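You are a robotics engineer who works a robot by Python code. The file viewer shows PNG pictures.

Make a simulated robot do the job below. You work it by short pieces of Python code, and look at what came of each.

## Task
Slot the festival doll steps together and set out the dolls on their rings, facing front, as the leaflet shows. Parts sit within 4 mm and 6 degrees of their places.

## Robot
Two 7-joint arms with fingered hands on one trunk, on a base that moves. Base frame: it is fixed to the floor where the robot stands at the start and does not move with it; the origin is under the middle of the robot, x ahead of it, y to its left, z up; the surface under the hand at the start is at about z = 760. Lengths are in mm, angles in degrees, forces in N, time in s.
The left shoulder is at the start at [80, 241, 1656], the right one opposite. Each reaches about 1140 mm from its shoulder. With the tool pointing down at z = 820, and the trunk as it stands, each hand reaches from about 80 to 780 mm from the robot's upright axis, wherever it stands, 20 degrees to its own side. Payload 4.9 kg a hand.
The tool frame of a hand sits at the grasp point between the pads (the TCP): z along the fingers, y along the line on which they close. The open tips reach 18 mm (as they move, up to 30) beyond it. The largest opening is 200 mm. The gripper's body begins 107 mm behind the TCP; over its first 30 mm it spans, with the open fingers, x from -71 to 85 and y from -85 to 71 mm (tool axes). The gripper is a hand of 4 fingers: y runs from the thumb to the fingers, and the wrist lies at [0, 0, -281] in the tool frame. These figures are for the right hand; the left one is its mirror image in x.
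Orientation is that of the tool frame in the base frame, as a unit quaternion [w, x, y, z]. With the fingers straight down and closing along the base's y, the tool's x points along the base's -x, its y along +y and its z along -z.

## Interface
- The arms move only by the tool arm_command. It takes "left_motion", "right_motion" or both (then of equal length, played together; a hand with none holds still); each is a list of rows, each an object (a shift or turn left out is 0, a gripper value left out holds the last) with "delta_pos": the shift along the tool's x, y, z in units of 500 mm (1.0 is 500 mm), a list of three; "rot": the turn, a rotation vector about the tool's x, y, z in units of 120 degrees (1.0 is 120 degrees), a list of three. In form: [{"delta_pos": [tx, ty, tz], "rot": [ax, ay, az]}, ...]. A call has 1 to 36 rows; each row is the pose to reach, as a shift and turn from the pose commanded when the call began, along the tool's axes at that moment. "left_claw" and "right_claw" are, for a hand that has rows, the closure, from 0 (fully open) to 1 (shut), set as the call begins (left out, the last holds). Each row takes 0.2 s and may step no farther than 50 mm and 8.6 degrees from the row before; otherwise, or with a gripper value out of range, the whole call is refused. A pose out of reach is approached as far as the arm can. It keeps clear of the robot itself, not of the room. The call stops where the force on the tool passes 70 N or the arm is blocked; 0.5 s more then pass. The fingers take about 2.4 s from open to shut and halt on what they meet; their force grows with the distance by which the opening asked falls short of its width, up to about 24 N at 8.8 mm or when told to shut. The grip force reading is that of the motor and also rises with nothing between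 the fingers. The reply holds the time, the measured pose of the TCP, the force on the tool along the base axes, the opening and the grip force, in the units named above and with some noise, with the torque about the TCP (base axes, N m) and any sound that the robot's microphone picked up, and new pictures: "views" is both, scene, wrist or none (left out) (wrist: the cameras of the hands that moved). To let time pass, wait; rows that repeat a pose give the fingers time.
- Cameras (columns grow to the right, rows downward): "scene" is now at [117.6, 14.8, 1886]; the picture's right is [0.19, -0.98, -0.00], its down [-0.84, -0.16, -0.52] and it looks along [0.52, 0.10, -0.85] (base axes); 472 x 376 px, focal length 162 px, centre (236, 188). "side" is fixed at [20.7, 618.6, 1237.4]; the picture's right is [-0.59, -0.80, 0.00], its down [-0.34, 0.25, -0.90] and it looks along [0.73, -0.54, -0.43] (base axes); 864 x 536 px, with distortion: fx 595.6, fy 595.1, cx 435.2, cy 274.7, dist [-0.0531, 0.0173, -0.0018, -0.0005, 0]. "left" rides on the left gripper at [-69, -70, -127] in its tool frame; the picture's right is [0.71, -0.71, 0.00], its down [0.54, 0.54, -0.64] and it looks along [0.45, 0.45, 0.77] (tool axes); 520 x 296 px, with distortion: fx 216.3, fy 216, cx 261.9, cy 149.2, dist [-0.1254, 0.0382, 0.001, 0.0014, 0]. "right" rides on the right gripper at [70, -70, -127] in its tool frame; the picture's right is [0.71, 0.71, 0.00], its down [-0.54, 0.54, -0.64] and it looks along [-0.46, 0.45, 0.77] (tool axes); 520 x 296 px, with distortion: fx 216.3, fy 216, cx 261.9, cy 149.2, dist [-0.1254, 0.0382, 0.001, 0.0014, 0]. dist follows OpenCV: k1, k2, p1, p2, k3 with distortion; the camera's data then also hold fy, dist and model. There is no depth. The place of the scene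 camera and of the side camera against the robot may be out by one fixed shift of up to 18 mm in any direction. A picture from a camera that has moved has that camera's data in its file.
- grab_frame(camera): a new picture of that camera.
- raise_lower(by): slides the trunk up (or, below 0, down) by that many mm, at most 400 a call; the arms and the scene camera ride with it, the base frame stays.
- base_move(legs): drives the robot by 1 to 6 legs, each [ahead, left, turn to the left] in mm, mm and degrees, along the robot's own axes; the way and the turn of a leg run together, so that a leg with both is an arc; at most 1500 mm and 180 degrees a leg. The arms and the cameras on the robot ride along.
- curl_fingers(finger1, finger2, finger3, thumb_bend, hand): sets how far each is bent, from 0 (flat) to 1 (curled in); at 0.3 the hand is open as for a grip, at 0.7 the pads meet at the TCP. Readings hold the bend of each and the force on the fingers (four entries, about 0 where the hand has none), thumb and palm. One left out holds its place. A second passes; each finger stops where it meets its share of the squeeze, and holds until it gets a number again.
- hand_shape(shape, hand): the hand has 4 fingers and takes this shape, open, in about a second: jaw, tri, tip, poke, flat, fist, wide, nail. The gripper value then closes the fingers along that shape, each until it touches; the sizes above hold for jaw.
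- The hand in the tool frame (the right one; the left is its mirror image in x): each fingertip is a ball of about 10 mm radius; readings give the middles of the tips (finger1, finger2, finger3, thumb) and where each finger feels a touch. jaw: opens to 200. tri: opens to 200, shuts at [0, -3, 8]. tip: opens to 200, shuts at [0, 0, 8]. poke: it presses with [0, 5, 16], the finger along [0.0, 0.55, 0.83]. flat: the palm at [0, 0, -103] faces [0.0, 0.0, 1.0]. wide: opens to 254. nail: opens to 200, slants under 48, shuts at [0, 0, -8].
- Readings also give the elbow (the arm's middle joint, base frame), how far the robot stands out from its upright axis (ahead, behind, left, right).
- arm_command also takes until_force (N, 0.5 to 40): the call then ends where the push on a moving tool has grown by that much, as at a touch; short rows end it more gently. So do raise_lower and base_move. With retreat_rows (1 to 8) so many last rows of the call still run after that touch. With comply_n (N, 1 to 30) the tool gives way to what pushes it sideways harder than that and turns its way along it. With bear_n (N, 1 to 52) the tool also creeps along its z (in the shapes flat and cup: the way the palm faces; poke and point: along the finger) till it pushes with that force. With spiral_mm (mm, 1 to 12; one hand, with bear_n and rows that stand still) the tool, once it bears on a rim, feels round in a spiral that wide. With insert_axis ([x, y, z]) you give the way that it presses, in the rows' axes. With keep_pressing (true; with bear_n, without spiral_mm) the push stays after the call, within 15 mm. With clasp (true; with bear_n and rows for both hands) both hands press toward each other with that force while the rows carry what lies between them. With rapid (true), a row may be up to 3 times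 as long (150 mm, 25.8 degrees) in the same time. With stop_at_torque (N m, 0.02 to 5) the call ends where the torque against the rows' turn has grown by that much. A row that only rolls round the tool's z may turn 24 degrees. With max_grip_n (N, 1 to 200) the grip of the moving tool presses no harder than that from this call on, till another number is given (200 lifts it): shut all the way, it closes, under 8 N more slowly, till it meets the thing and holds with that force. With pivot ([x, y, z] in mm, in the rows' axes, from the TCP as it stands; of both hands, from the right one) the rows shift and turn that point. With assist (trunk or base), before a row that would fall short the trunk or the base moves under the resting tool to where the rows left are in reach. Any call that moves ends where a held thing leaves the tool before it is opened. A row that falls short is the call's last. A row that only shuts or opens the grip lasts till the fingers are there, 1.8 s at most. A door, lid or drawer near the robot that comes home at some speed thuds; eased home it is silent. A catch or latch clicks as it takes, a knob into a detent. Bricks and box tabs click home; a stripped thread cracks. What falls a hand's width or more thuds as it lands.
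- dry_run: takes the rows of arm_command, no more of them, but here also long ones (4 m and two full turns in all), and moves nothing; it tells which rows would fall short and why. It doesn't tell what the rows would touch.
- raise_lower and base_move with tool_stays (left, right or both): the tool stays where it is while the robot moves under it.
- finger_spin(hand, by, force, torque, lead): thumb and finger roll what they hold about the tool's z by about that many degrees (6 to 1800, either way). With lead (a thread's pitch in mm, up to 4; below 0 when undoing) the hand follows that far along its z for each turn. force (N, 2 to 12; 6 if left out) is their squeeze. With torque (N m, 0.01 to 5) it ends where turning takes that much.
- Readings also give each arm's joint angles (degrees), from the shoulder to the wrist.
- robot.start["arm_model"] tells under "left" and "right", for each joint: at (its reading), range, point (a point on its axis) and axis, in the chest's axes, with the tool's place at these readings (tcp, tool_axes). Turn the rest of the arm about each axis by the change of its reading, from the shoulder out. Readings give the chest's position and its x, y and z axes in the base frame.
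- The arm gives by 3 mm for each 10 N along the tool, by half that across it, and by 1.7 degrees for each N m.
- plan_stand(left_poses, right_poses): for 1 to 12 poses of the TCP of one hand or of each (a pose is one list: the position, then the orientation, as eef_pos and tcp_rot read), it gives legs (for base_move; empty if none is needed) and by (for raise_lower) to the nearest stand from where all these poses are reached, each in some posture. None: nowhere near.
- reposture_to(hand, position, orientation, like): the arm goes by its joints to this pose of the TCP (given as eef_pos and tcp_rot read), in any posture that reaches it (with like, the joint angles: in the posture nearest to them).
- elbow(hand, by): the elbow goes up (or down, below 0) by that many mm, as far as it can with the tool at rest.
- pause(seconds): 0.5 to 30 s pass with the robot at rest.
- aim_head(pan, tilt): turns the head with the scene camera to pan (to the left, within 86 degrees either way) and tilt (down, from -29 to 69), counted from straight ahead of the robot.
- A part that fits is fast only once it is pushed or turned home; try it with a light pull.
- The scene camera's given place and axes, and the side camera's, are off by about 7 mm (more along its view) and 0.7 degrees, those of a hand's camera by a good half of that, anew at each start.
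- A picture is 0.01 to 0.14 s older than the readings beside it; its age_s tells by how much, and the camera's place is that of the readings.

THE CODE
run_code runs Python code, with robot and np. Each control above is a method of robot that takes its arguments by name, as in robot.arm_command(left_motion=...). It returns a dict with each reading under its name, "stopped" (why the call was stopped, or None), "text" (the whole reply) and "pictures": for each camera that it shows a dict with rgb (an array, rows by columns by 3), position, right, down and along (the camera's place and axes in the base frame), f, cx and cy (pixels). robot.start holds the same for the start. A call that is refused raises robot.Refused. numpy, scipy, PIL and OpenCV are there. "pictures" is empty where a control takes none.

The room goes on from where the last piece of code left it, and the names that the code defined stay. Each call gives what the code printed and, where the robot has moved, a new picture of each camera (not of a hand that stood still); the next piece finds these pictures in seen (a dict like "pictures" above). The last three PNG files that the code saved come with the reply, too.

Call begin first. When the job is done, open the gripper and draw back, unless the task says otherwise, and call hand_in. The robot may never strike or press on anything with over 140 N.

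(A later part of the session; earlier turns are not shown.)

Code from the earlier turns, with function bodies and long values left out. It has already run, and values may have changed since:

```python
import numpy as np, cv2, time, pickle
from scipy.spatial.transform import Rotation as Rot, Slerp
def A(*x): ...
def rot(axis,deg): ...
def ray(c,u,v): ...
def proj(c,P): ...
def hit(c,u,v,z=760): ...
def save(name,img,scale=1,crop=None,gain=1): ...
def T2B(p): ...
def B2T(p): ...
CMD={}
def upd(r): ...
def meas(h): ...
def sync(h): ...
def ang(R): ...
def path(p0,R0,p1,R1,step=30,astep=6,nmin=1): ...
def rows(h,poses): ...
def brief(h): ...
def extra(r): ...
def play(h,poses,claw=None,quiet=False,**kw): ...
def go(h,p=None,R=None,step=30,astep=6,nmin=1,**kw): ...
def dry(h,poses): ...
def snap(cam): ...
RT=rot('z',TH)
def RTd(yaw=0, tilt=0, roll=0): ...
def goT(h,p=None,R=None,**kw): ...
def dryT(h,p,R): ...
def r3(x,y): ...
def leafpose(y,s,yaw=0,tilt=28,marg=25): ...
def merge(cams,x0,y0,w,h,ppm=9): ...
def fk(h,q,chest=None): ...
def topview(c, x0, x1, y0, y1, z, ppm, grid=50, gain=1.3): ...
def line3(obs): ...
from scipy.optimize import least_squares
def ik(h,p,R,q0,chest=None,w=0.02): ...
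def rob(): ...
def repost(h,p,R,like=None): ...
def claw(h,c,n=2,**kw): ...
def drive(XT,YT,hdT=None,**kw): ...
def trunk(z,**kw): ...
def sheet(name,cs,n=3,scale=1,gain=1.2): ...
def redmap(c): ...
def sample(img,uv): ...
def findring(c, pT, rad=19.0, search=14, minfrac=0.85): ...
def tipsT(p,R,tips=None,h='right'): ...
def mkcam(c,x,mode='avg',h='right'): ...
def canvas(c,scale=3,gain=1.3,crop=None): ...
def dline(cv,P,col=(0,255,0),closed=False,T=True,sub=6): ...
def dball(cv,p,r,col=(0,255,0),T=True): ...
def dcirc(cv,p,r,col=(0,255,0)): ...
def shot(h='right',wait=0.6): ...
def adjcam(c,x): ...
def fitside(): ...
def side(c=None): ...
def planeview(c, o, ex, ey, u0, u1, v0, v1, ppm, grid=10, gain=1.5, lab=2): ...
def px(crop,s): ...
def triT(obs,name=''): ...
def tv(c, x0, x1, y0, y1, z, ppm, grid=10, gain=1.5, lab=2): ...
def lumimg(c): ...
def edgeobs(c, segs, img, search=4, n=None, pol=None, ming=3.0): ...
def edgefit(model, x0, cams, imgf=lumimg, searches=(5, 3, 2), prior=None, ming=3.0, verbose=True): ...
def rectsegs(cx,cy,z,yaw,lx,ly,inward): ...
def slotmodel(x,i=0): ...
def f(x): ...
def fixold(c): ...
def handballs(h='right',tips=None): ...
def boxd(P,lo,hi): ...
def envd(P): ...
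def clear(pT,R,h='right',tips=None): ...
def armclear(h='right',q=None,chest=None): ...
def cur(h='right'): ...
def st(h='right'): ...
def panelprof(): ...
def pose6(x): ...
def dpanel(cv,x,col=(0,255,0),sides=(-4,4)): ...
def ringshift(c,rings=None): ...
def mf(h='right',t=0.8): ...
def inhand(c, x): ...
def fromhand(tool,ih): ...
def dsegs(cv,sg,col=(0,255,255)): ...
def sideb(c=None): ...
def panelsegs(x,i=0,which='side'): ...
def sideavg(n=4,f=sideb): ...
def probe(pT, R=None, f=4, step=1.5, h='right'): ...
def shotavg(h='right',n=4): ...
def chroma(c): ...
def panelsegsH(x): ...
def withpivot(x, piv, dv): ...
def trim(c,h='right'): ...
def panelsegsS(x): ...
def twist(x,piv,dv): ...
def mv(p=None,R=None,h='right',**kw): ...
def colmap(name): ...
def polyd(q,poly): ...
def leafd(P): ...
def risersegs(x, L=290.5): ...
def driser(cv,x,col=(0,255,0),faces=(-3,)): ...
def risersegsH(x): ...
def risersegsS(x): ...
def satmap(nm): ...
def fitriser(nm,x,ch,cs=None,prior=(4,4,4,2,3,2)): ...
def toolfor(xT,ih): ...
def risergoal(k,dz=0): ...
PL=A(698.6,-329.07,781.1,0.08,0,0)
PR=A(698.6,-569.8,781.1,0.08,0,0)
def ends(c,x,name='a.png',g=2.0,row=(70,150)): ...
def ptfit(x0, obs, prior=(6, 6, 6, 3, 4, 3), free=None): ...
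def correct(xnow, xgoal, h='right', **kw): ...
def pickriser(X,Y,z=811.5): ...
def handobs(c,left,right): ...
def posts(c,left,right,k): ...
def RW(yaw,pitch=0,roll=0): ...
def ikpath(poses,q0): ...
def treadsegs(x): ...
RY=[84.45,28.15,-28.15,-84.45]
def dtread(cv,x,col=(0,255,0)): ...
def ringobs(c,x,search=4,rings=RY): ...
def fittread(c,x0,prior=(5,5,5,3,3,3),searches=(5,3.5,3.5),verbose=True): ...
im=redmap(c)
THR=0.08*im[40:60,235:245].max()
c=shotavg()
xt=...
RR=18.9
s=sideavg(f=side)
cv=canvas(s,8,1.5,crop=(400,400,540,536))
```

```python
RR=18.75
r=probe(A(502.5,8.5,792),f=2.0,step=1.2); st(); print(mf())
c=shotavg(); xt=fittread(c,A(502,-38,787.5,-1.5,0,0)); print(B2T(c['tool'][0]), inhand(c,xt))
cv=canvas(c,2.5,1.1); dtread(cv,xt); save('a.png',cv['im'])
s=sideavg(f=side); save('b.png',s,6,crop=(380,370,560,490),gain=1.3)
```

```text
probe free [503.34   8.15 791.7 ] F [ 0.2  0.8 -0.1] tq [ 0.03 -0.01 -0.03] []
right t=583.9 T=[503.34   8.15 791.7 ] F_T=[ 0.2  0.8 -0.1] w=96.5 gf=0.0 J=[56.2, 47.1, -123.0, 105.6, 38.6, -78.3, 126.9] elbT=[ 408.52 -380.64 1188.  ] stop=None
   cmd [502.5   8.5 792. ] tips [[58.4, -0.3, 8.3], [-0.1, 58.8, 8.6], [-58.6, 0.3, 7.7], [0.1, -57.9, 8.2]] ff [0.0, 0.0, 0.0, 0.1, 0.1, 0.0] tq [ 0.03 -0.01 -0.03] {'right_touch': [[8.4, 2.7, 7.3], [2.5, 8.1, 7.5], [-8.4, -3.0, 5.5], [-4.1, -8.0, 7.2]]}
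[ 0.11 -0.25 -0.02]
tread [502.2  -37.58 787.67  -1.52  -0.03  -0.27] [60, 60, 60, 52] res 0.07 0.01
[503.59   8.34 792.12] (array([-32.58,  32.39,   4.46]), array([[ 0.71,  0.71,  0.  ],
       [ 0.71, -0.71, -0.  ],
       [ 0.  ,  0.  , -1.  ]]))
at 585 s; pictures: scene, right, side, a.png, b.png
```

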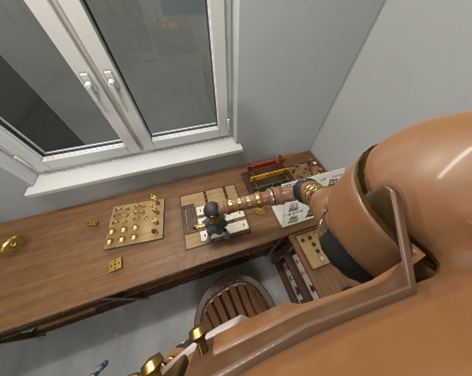

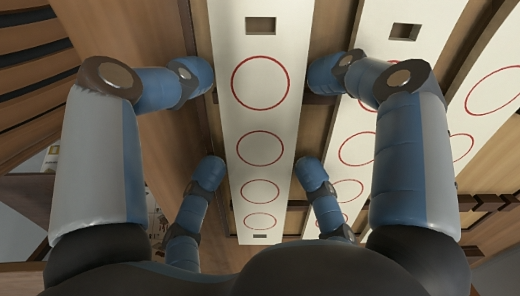

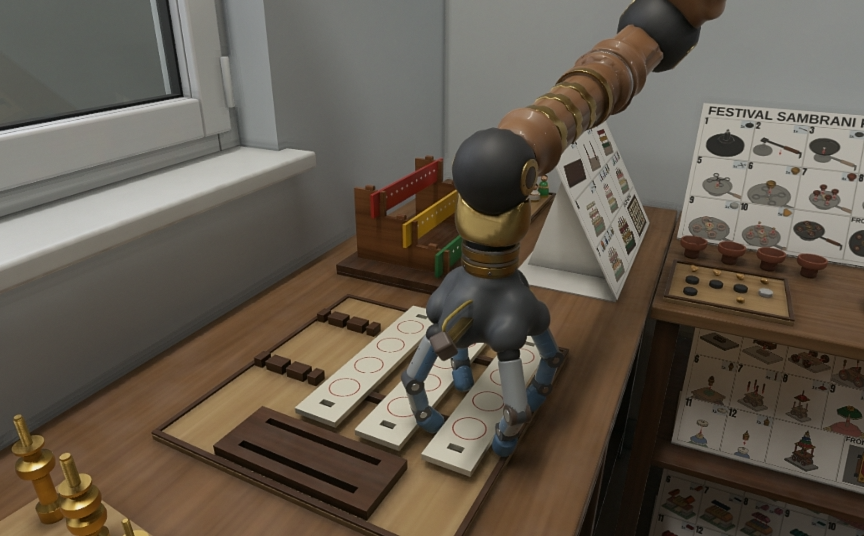

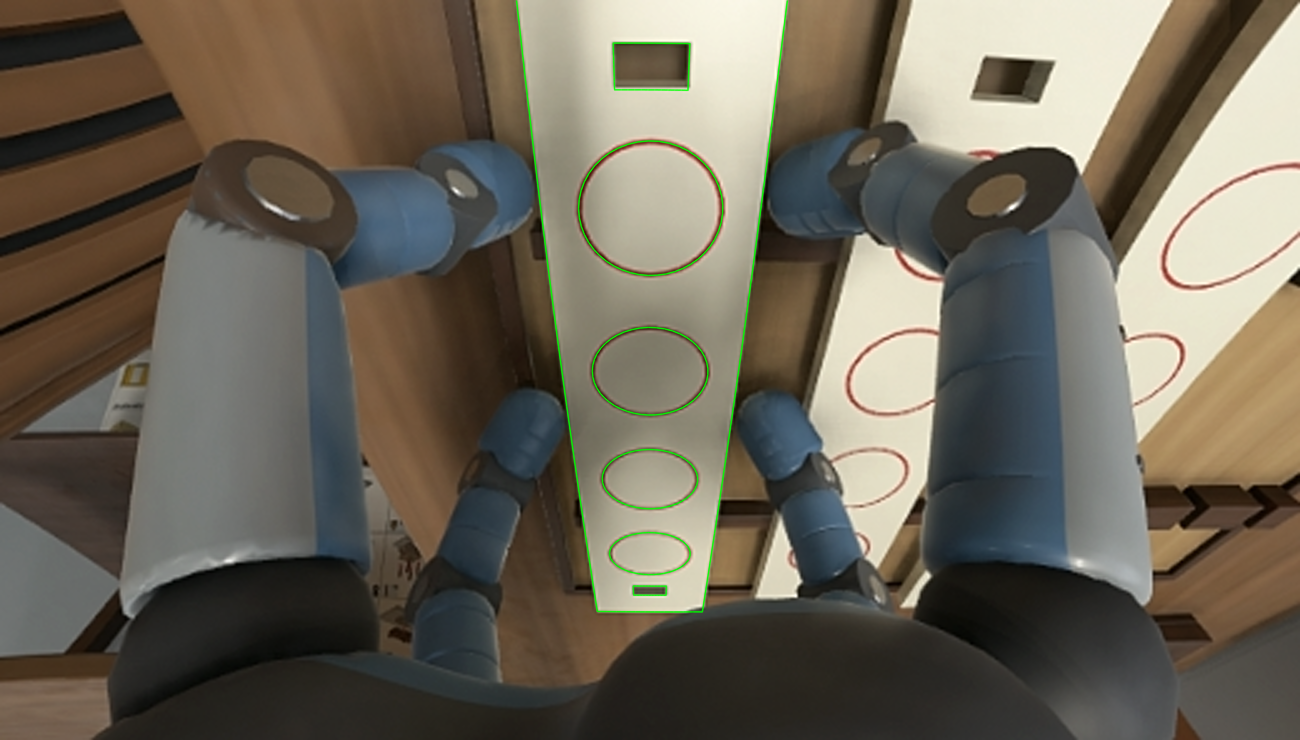

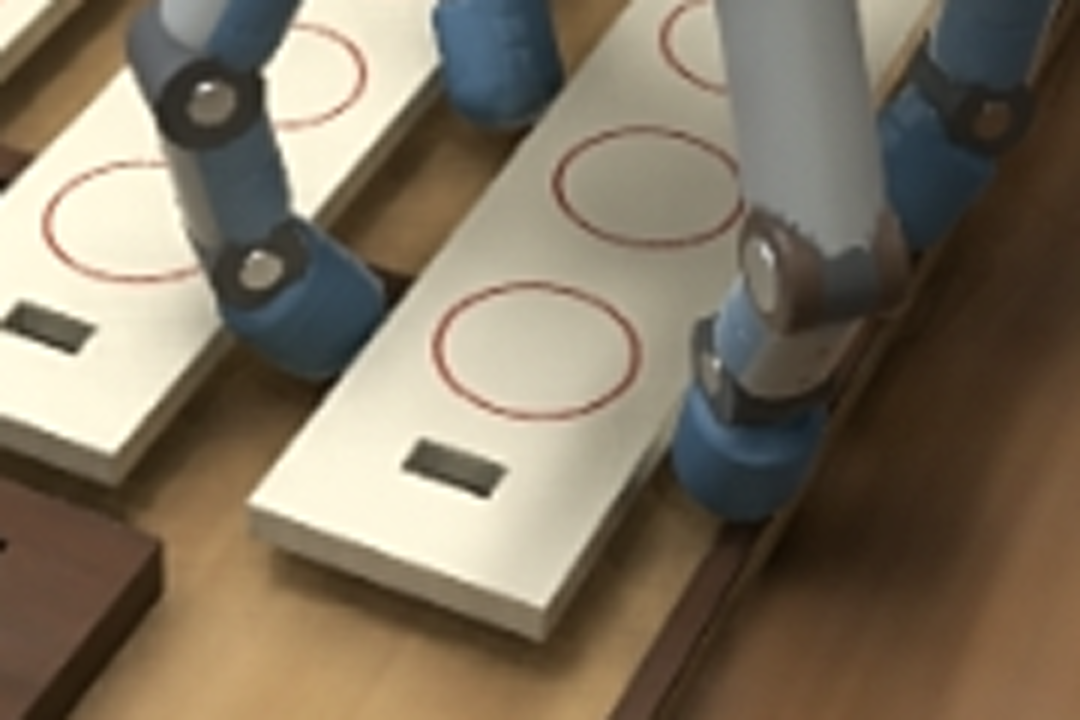

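```python
def ihx(c,x):
    # tread pose in a hand frame that has the table's axes at yaw -135
    p,R=inhand(c,x); M=RT.T@RTd(-135)
    e=Rot.from_matrix(M@R).as_euler('ZYX',degrees=True)
    return np.r_[M@p,e]
def xfromih(tool,h):
    M=RT.T@RTd(-135); Rt=RT.T@tool[1]
    R=Rt@M.T@Rot.from_euler('ZYX',h[3:],degrees=True).as_matrix()
    return np.r_[B2T(tool[0])+Rt@M.T@h[:3],Rot.from_matrix(R).as_euler('ZYX',degrees=True)]
h0=ihx(c,xt); print(h0,xfromih(c['tool'],h0))
claw('right',0.75,6,max_grip_n=8,quiet=True); st()
c=shotavg(); xt=fittread(c,xt); h1=ihx(c,xt); print(h1)
r=probe(cur()+A(0,0,20),f=5,step=2.5)
c=shotavg(); xt=fittread(c,xfromih(c['tool'],h1)); h1=ihx(c,xt); print(h1); st(); print(mf())
cv=canvas(c,2.5,1.1); dtread(cv,xt); save('a.png',cv['im'])
```

```text
[ -0.14 -45.94  -4.46   0.05   0.09  -0.26] [502.2  -37.58 787.67  -1.52  -0.03  -0.27]
right t=587.0 T=[503.35   8.37 791.6 ] F_T=[-0.39  0.32 -0.4 ] w=83.3 gf=8.7 J=[56.3, 47.1, -123.0, 105.6, 38.6, -78.1, 126.8] elbT=[ 408.52 -380.64 1188.  ] stop=None
   cmd [502.5   8.5 792. ] tips [[51.4, 3.1, 8.1], [0.8, 50.2, 6.7], [-50.2, -0.9, 8.2], [-0.7, -48.4, 8.6]] ff [7.8, 5.8, 5.8, 0.1, 8.2, 0.0] tq [ 0.04 -0.03 -0.01] {'right_touch': [[47.1, -4.0, 8.0], [-3.9, 44.9, 7.1], [-45.4, 4.2, 7.9], [3.6, -44.1, 8.3]]}
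tread [502.52 -38.95 788.03  -2.16   0.24  -0.02] [60, 60, 58, 51] res 0.06 0.01
[  0.2  -47.44  -3.88  -0.57   0.34  -0.17]
probe free [503.43   8.1  811.3 ] F [ 0.58  0.03 -0.7 ] tq [ 0.02 -0.    0.02] []
tread [502.4  -39.14 807.48  -2.02  -0.03  -0.34] [60, 60, 60, 53] res 0.06 0.01
[  0.35 -47.59  -3.92  -0.4    0.05  -0.48]
right t=590.2 T=[503.43   8.1  811.2 ] F_T=[ 0.04 -0.14 -1.3 ] w=81.6 gf=7.8 J=[56.7, 47.8, -122.1, 108.1, 39.3, -80.3, 127.2] elbT=[ 409.06 -383.88 1195.2 ] stop=None
   cmd [502.5   8.5 812. ] tips [[52.5, 0.7, 8.3], [0.9, 50.4, 7.8], [-49.7, 0.3, 7.6], [-0.7, -48.4, 8.6]] ff [8.9, 7.9, 7.7, 0.0, 9.1, 0.0] tq [ 0.03 -0.01  0.01] {'right_touch': [[46.9, -4.1, 7.3], [-4.0, 44.1, 7.7], [-45.1, 5.3, 7.9], [5.1, -44.2, 8.2]]}
[ 0.32 -0.14 -0.91]
at 591 s; pictures: scene, right, side, a.png
```

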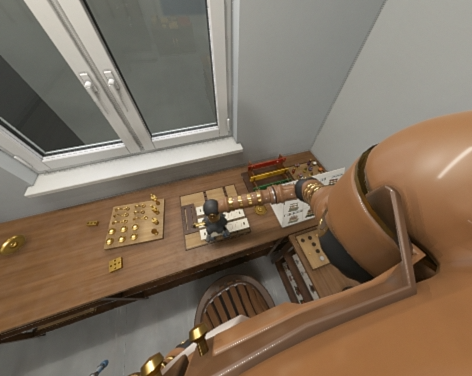

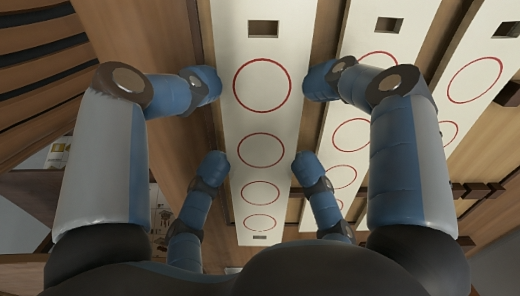

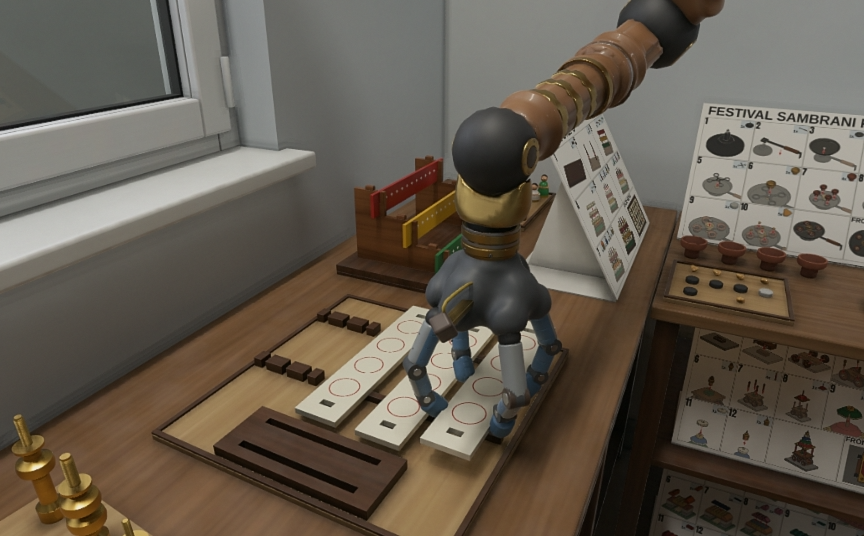

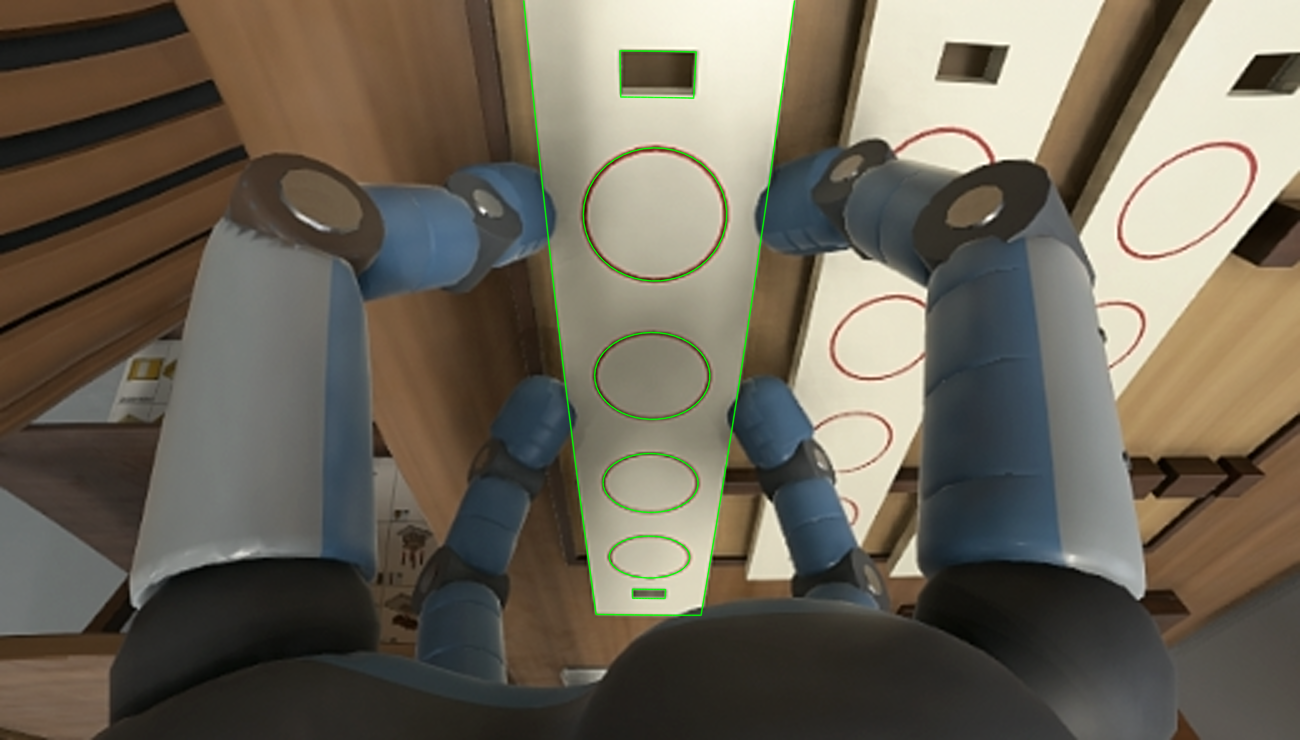

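```python
ZS=[825.1,870.6,916.1]; U0=697.8; YC=-449.4
def treadgoal(k,a,dz=0,th=None):
    th=np.degrees(np.arcsin(7/(37.5-a))) if th is None else th
    R=rot('y',-th); p=A(U0+62*k,YC,ZS[k]+dz)+R@A(29-a,0,7)
    return np.r_[p,0.08,-th,0]
def toolih(x,h):
    M=RT.T@RTd(-135); Rx=pose6(x)[1]; Rh=Rot.from_euler('ZYX',h[3:],degrees=True).as_matrix()
    Rt=Rx@Rh.T@M
    return x[:3]-Rt@M.T@h[:3], RT@Rt
mv(cur()+A(0,0,60))
mv(A(690,0,965),step=25)
mv(A(700,-402,965),RTd(-134.5),step=25)
g=treadgoal(0,11,30); p,R=toolih(g,h1); print(g,p)
mv(A(p[0]-3,p[1],930),R,step=15,astep=4)
mv(p,R,step=10)
c=shotavg(); xt=fittread(c,xfromih(c['tool'],h1)); h1=ihx(c,xt); print(h1); st()
cv=canvas(c,2.5,1.3); dtread(cv,xt); dpanel(cv,PL,(0,255,255)); dpanel(cv,PR,(0,255,255)); save('a.png',cv['im'])
save('b.png',c,6,crop=(190,0,420,130),gain=1.8)
print(PL,PR)
```

```text
[ 713.31 -449.4   866.61    0.08  -15.32    0.  ] [ 711.44 -401.85  870.59]
tread [ 713.38 -450.51  866.55   -0.05  -15.24    0.29] [60, 60, 60, 55] res 0.06 0.01
[  0.19 -47.84  -4.04  -0.59   0.26  -0.2 ]
right t=602.1 T=[ 711.58 -402.82  870.8 ] F_T=[-0.75  0.51 -0.6 ] w=82.6 gf=7.3 J=[90.9, 60.3, -111.4, 96.0, 49.1, -60.8, 74.8] elbT=[ 269.01 -554.84 1277.7 ] stop=None
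   cmd [ 711.44 -401.85  870.59] tips [[51.0, 0.6, 8.4], [1.3, 50.9, 7.4], [-49.7, 0.3, 7.6], [-0.7, -48.4, 8.6]] ff [9.7, 8.1, 8.2, 0.0, 9.8, 0.0] tq [ 0.03  0.03 -0.01] {'right_touch': [[47.7, -4.8, 8.1], [-4.5, 45.9, 6.0], [-45.2, 5.0, 7.3], [4.6, -43.1, 8.2]]}
[ 698.6  -329.07  781.1     0.08    0.      0.  ] [ 698.6  -569.8   781.1     0.08    0.      0.  ]
at 602 s; pictures: scene, right, side, a.png, b.png
```

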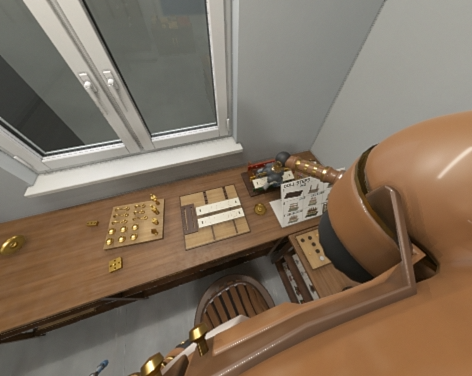

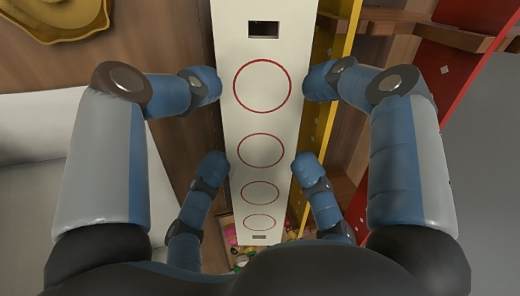

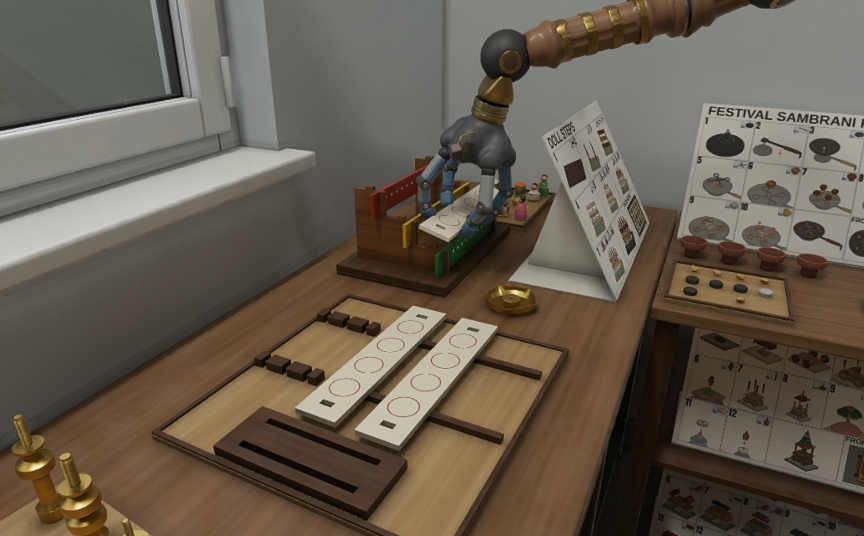

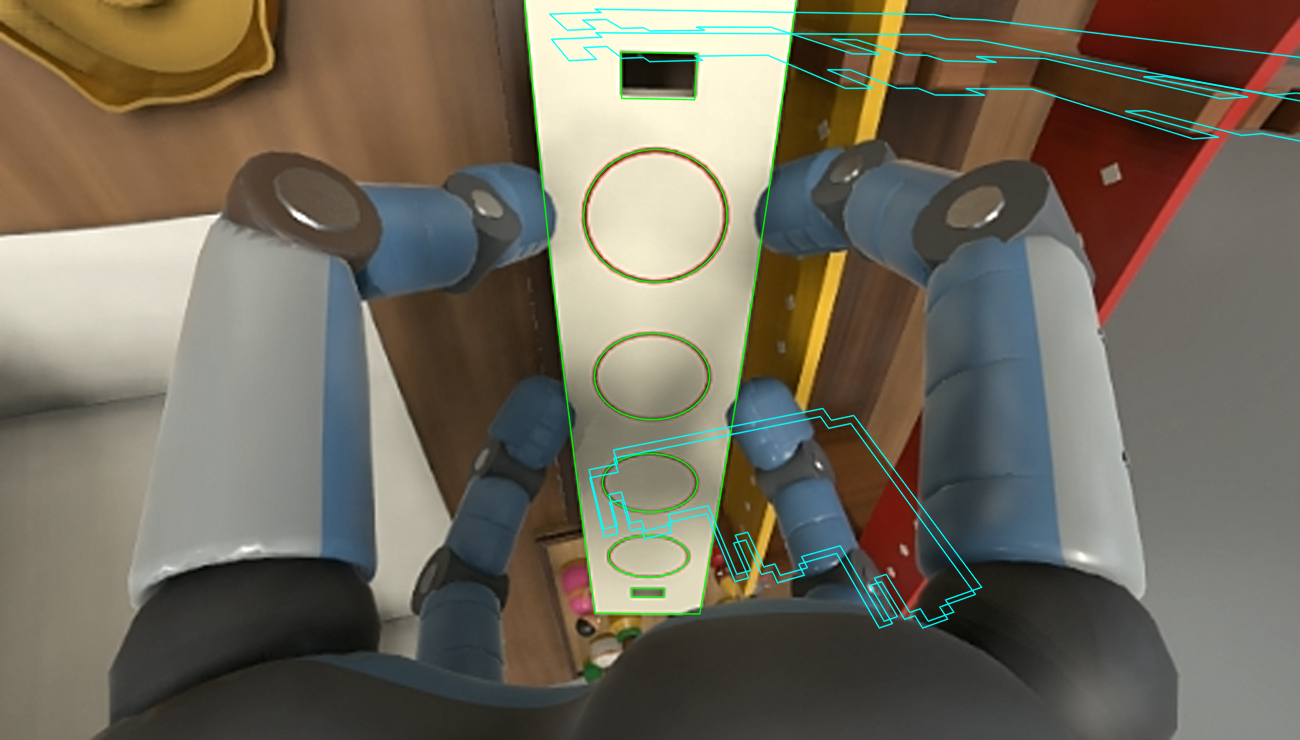

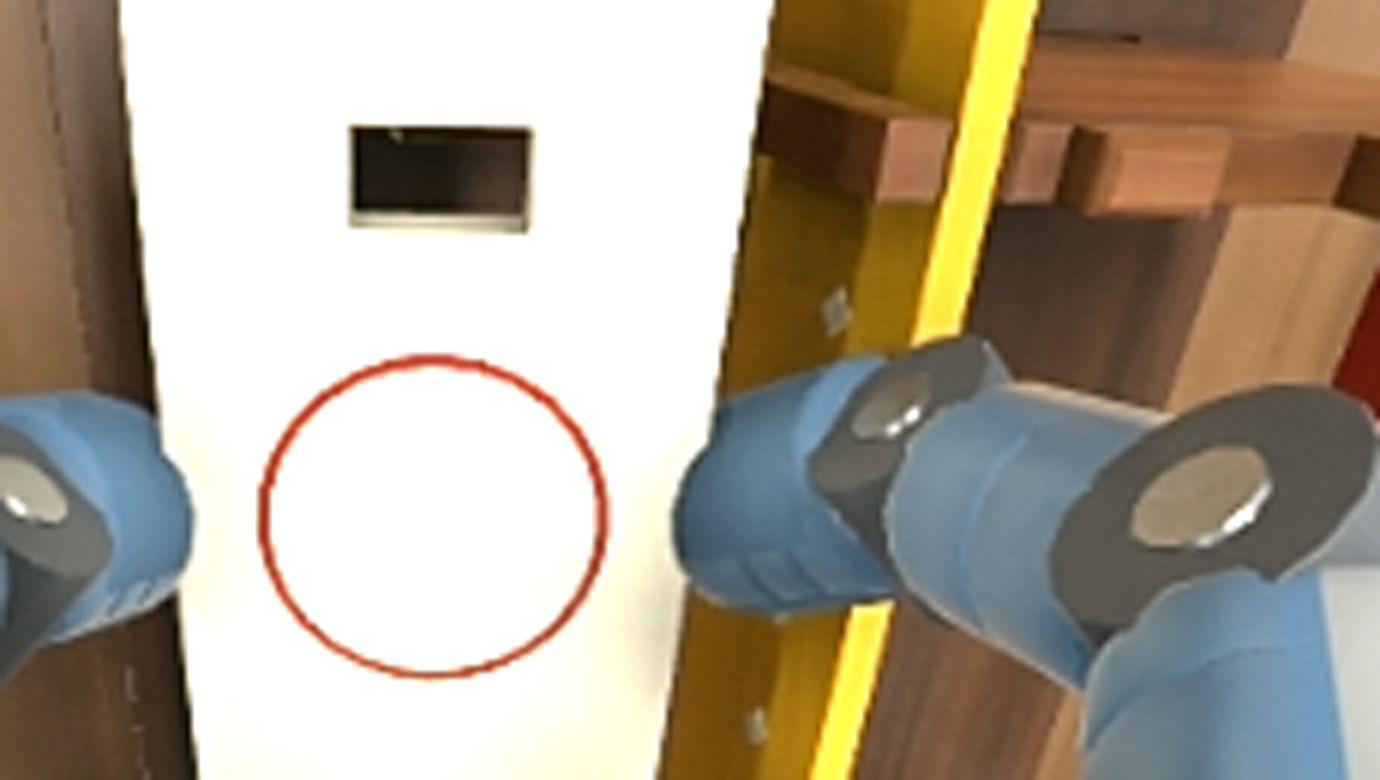

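```python
f=px((190,0,420,130),6)
for uv in[(889,119),(952,120),(942,202),(876,200)]: print(B2T(hit(c,*f(*uv),z=870.6)))
print('hole',[B2T(T2B(pose6(xt)[0]+pose6(xt)[1]@A(0,s*120.35,-7))) for s in(1,-1)])
g=treadgoal(0,11,6); p,R=toolih(g,h1)
r=probe(p+A(0,0.8,0),R,f=2.5,step=1.5)
c=shotavg(); xt=fittread(c,xfromih(c['tool'],h1)); h1=ihx(c,xt); print(h1); st()
cv=canvas(c,2.5,1.3); dtread(cv,xt); dpanel(cv,PL,(0,255,255)); dpanel(cv,PR,(0,255,255)); save('a.png',cv['im'])
save('b.png',c,6,crop=(190,0,420,130),gain=1.8)
```

```text
[ 758.51 -324.12  870.6 ]
[ 765.89 -324.1   870.6 ]
[ 766.86 -332.04  870.6 ]
[ 758.83 -331.84  870.6 ]
hole [array([ 715.17, -330.13,  860.38]), array([ 715.27, -570.82,  859.21])]
probe free [ 712.28 -401.49  845.6 ] F [-1.13 -0.42 -1.2 ] tq [ 0.09  0.06 -0.01] []
tread [ 713.94 -449.03  841.58   -0.13  -15.38    0.41] [60, 60, 60, 55] res 0.06 0.01
[  0.19 -47.86  -4.06  -0.59   0.24  -0.2 ]
right t=606.6 T=[ 712.06 -401.49  845.4 ] F_T=[ 0.63  0.12 -1.4 ] w=82.6 gf=7.8 J=[90.5, 58.3, -112.1, 93.3, 47.8, -59.1, 74.0] elbT=[ 268.7  -542.21 1260.  ] stop=None
   cmd [ 711.46 -400.78  846.47] tips [[51.0, 0.6, 8.4], [1.3, 50.9, 7.4], [-49.7, 0.3, 7.6], [-0.7, -48.4, 8.6]] ff [9.6, 8.2, 8.0, 0.0, 9.8, 0.0] tq [ 0.02  0.04 -0.01] {'right_touch': [[47.6, -4.7, 8.0], [-4.8, 45.5, 7.9], [-45.4, 5.0, 8.0], [5.4, -44.6, 7.5]]}
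at 607 s; pictures: scene, right, side, a.png, b.png
```

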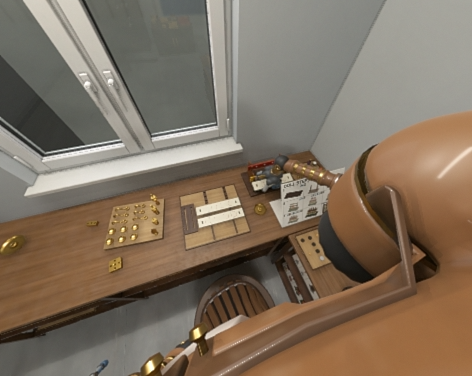

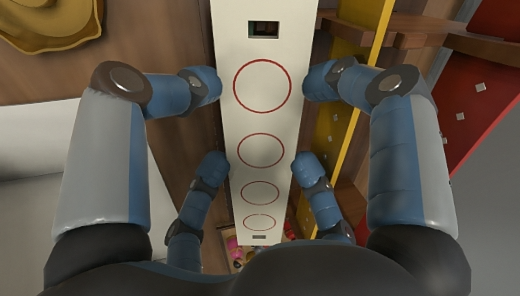

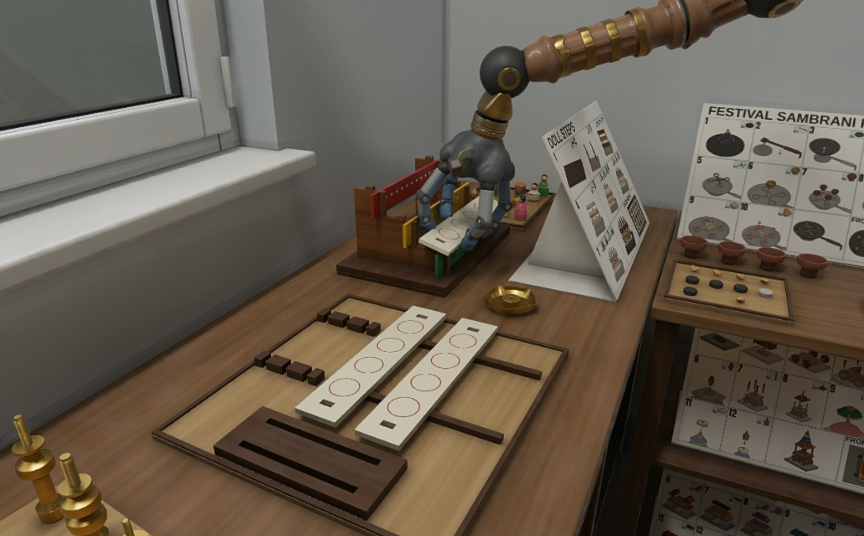

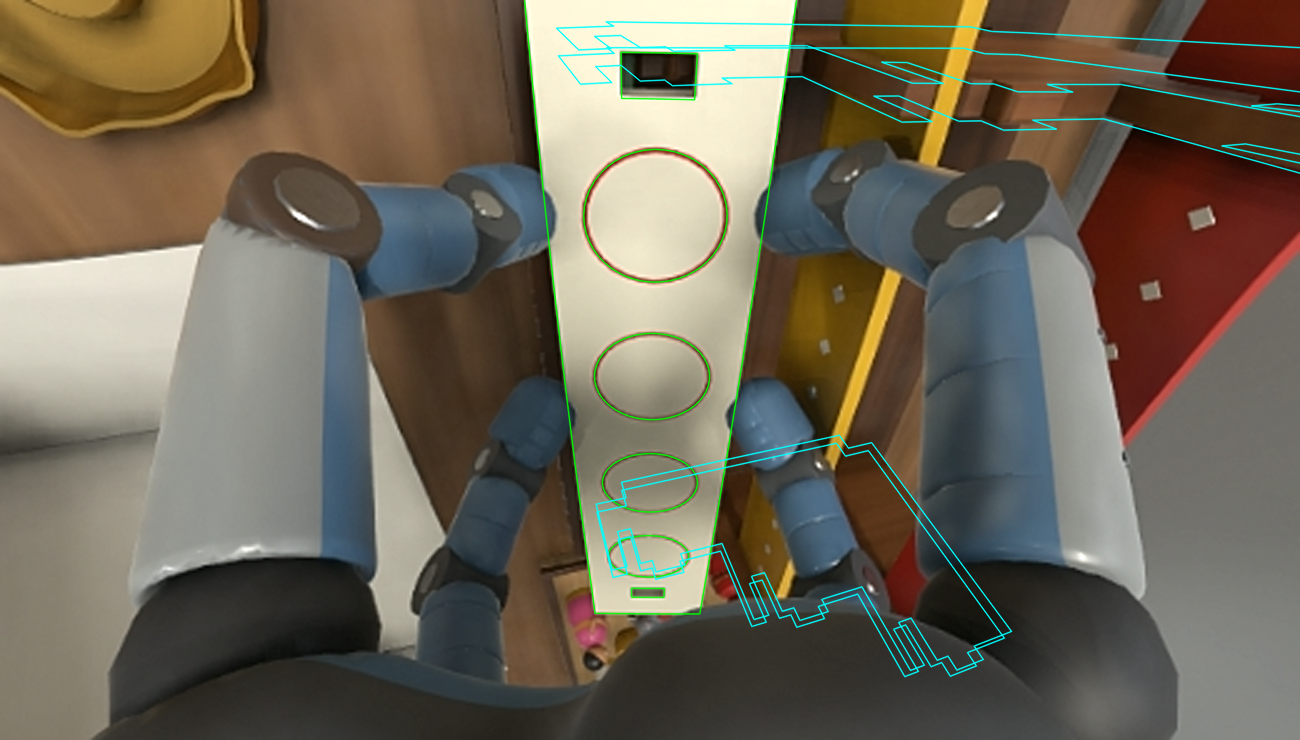

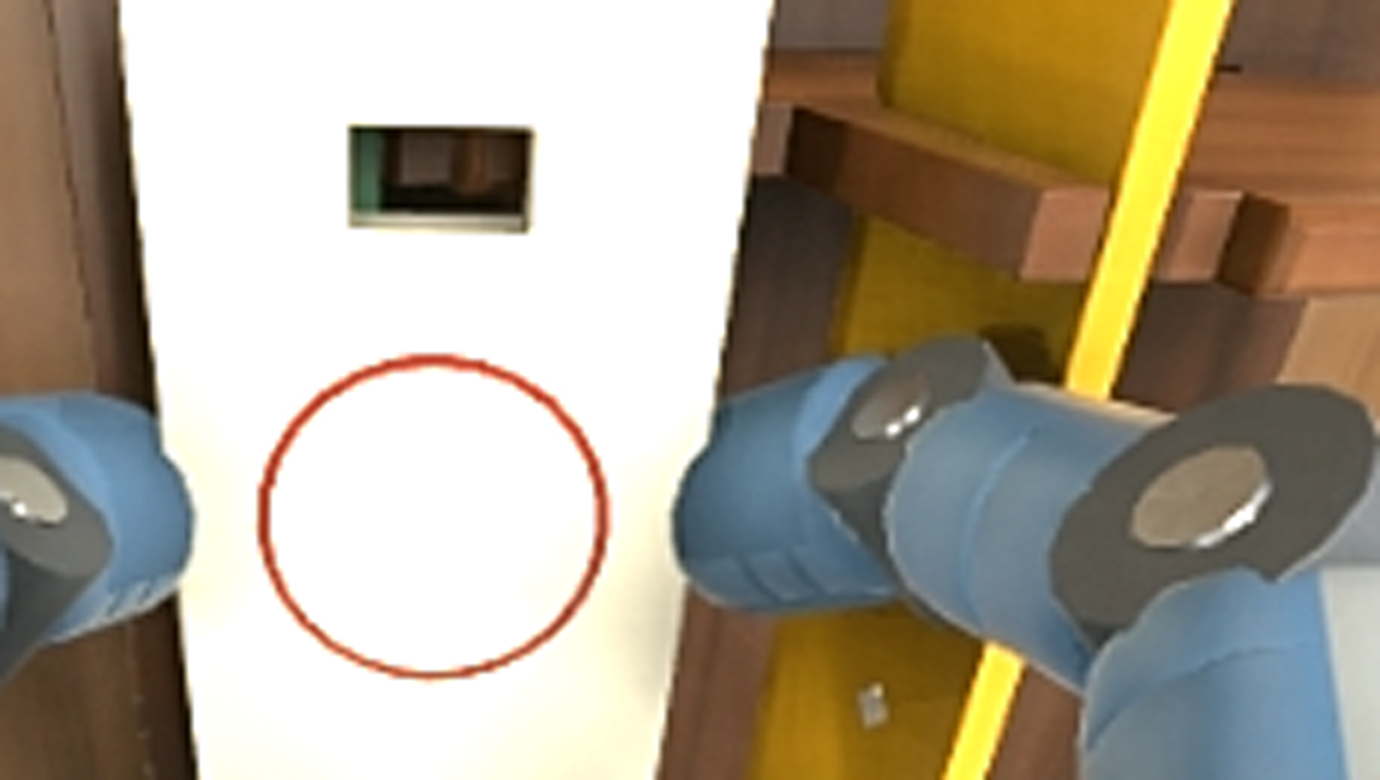

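```python
for uv in[(1039,186),(1021,278),(1087,280)]: print(B2T(hit(c,*f(*uv),z=870.6)))
for uv in[(795,107),(782,175)]: print(B2T(hit(c,*f(*uv),z=825.1)))
for uv in[(420,185),(447,185)]: print('in hole',B2T(hit(c,*f(*uv),z=825.1)))
print('hole',[pose6(xt)[0]+pose6(xt)[1]@A(0,s*120.35,-7) for s in(1,-1)])
save('a.png',c,24,crop=(240,12,290,46),gain=3.5)
save('b.png',c,24,crop=(235,222,285,250),gain=2.0)
# yellow riser's top front edge, to compare yaw
for uv in[(1172,0),(1070,365),(985,648),(948,775)]: print('riser',B2T(hit(c,*f(*uv),z=870.6)))
print('riser far',B2T(hit(c,779/2.5,596/2.5,z=870.6)))
```

```text
[ 759.16 -323.91  870.6 ]
[ 759.79 -331.68  870.6 ]
[ 767.17 -331.94  870.6 ]
[ 760.37 -324.75  825.1 ]
[ 760.05 -332.04  825.1 ]
in hole [ 716.72 -332.22  825.1 ]
in hole [ 719.74 -332.33  825.1 ]
hole [array([ 715.84, -328.64,  835.66]), array([ 715.75, -569.33,  834.  ])]
riser [ 767.56 -309.47  870.6 ]
riser [ 768.09 -339.83  870.6 ]
riser [ 768.18 -370.64  870.6 ]
riser [ 768.63 -387.56  870.6 ]
riser far [ 771.44 -547.98  870.6 ]
at 607 s; pictures: a.png, b.png
```

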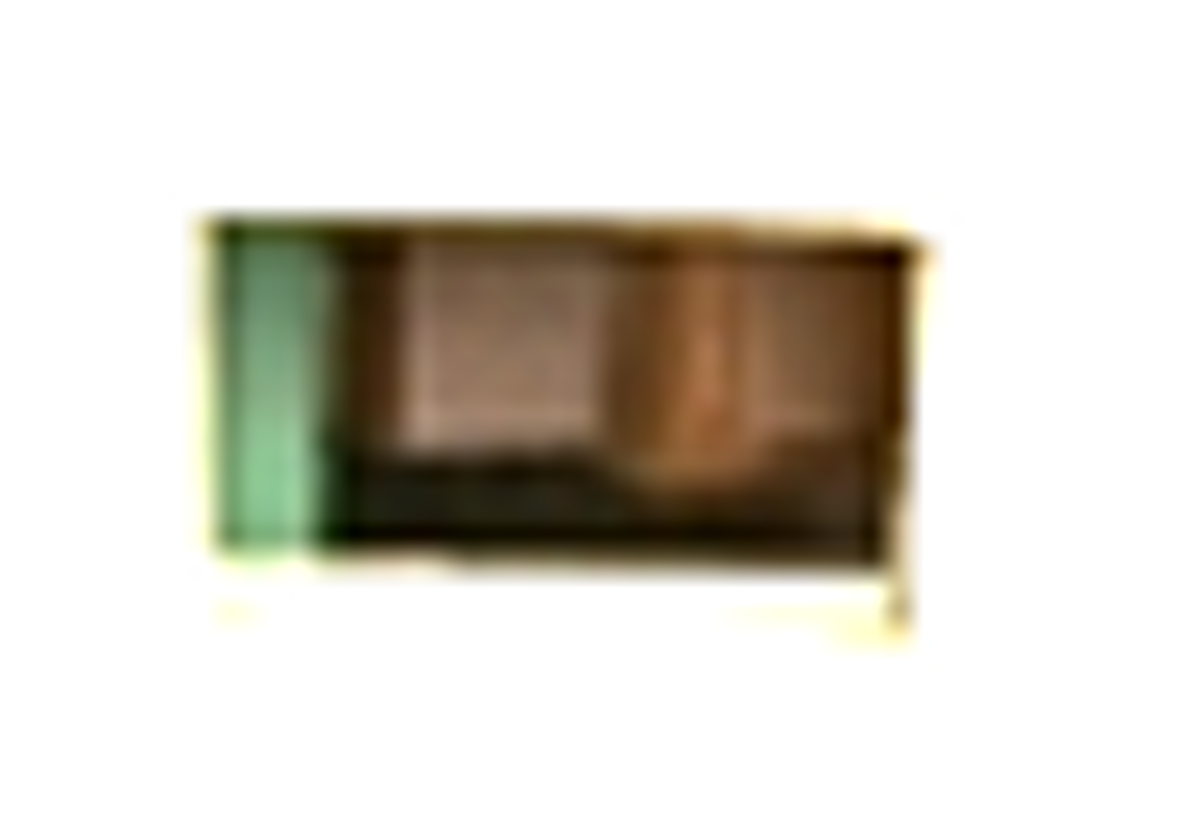

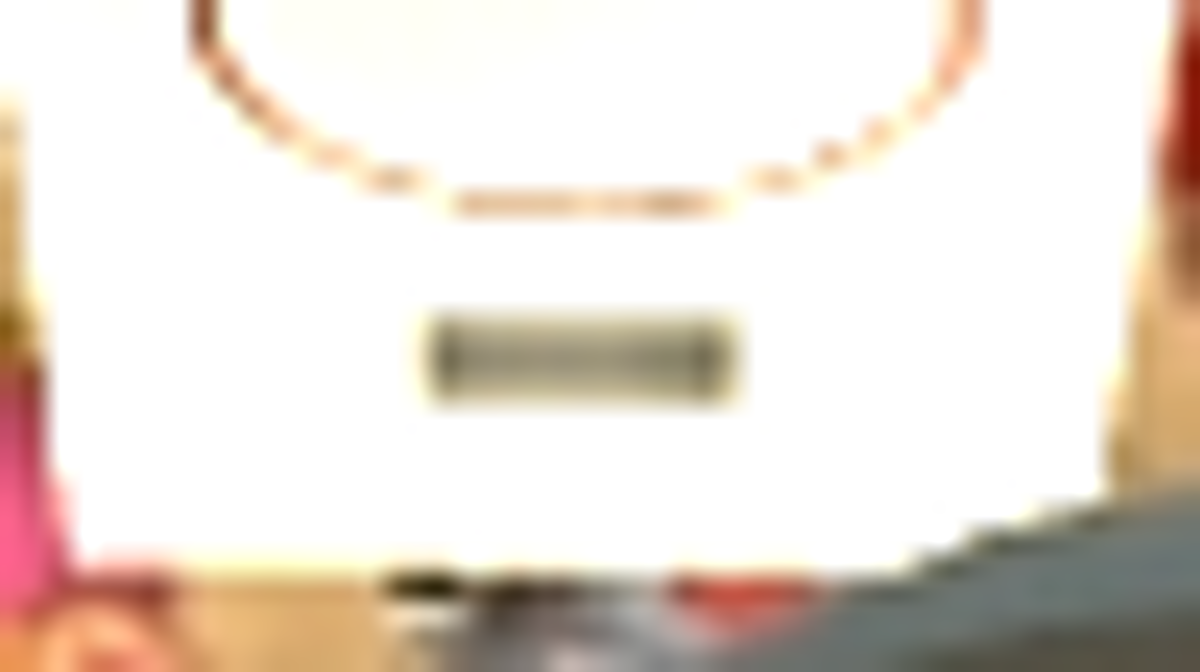

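```python
piv=pose6(xt)[0]+pose6(xt)[1]@A(0,120.35,-7)
Q=rot('z',0.5)@rot('x',-0.3); p=cur(); R=CMD['right'][1]
p1=piv+Q@(p-piv)+A(0,0.3,0); R1=RT@Q@RT.T@R
mv(p1,R1); print(mf())
r=probe(cur()-A(0,0,10),f=2.0,step=0.5); print(mf())
c=shotavg(); xt=fittread(c,xfromih(c['tool'],h1)); h2=ihx(c,xt); print(h2); st()
save('a.png',c,24,crop=(240,12,290,46),gain=3.5)
save('b.png',c,6,crop=(190,0,420,130),gain=1.8)
s=sideavg(); save('c.png',s,7,crop=(380,170,540,290),gain=1.5)
```

```text
[-0.6  0.1 -1. ]
probe HIT [ 712.24 -399.88  843.2 ] F [-0.94 -0.07 -0.8 ] tq [ 0.05  0.02 -0.01] []
[-0.34  0.33 -1.02]
tread [ 714.26 -447.91  839.45    0.5   -15.64   -0.38] [60, 60, 60, 53] res 0.06 0.01
[  0.12 -47.83  -3.94  -0.61   0.17  -0.33]
right t=612.2 T=[ 712.32 -399.93  843.2 ] F_T=[-0.22  0.01 -1.1 ] w=82.7 gf=8.0 J=[90.1, 58.3, -112.7, 92.8, 47.1, -58.4, 74.1] elbT=[ 274.54 -544.64 1262.3 ] stop=None
   cmd [ 712.09 -400.46  843.2 ] tips [[51.0, 0.6, 8.4], [0.6, 50.8, 6.6], [-49.7, 0.1, 7.3], [-0.7, -48.4, 8.6]] ff [9.6, 9.0, 9.0, 0.0, 9.6, 0.0] tq [ 0.05  0.01 -0.05] {'right_touch': [[46.7, -3.7, 8.1], [-4.5, 45.2, 6.4], [-45.2, 4.8, 6.8], [4.6, -43.6, 7.9]]}
at 612 s; pictures: scene, right, side, a.png, b.png, c.png
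```

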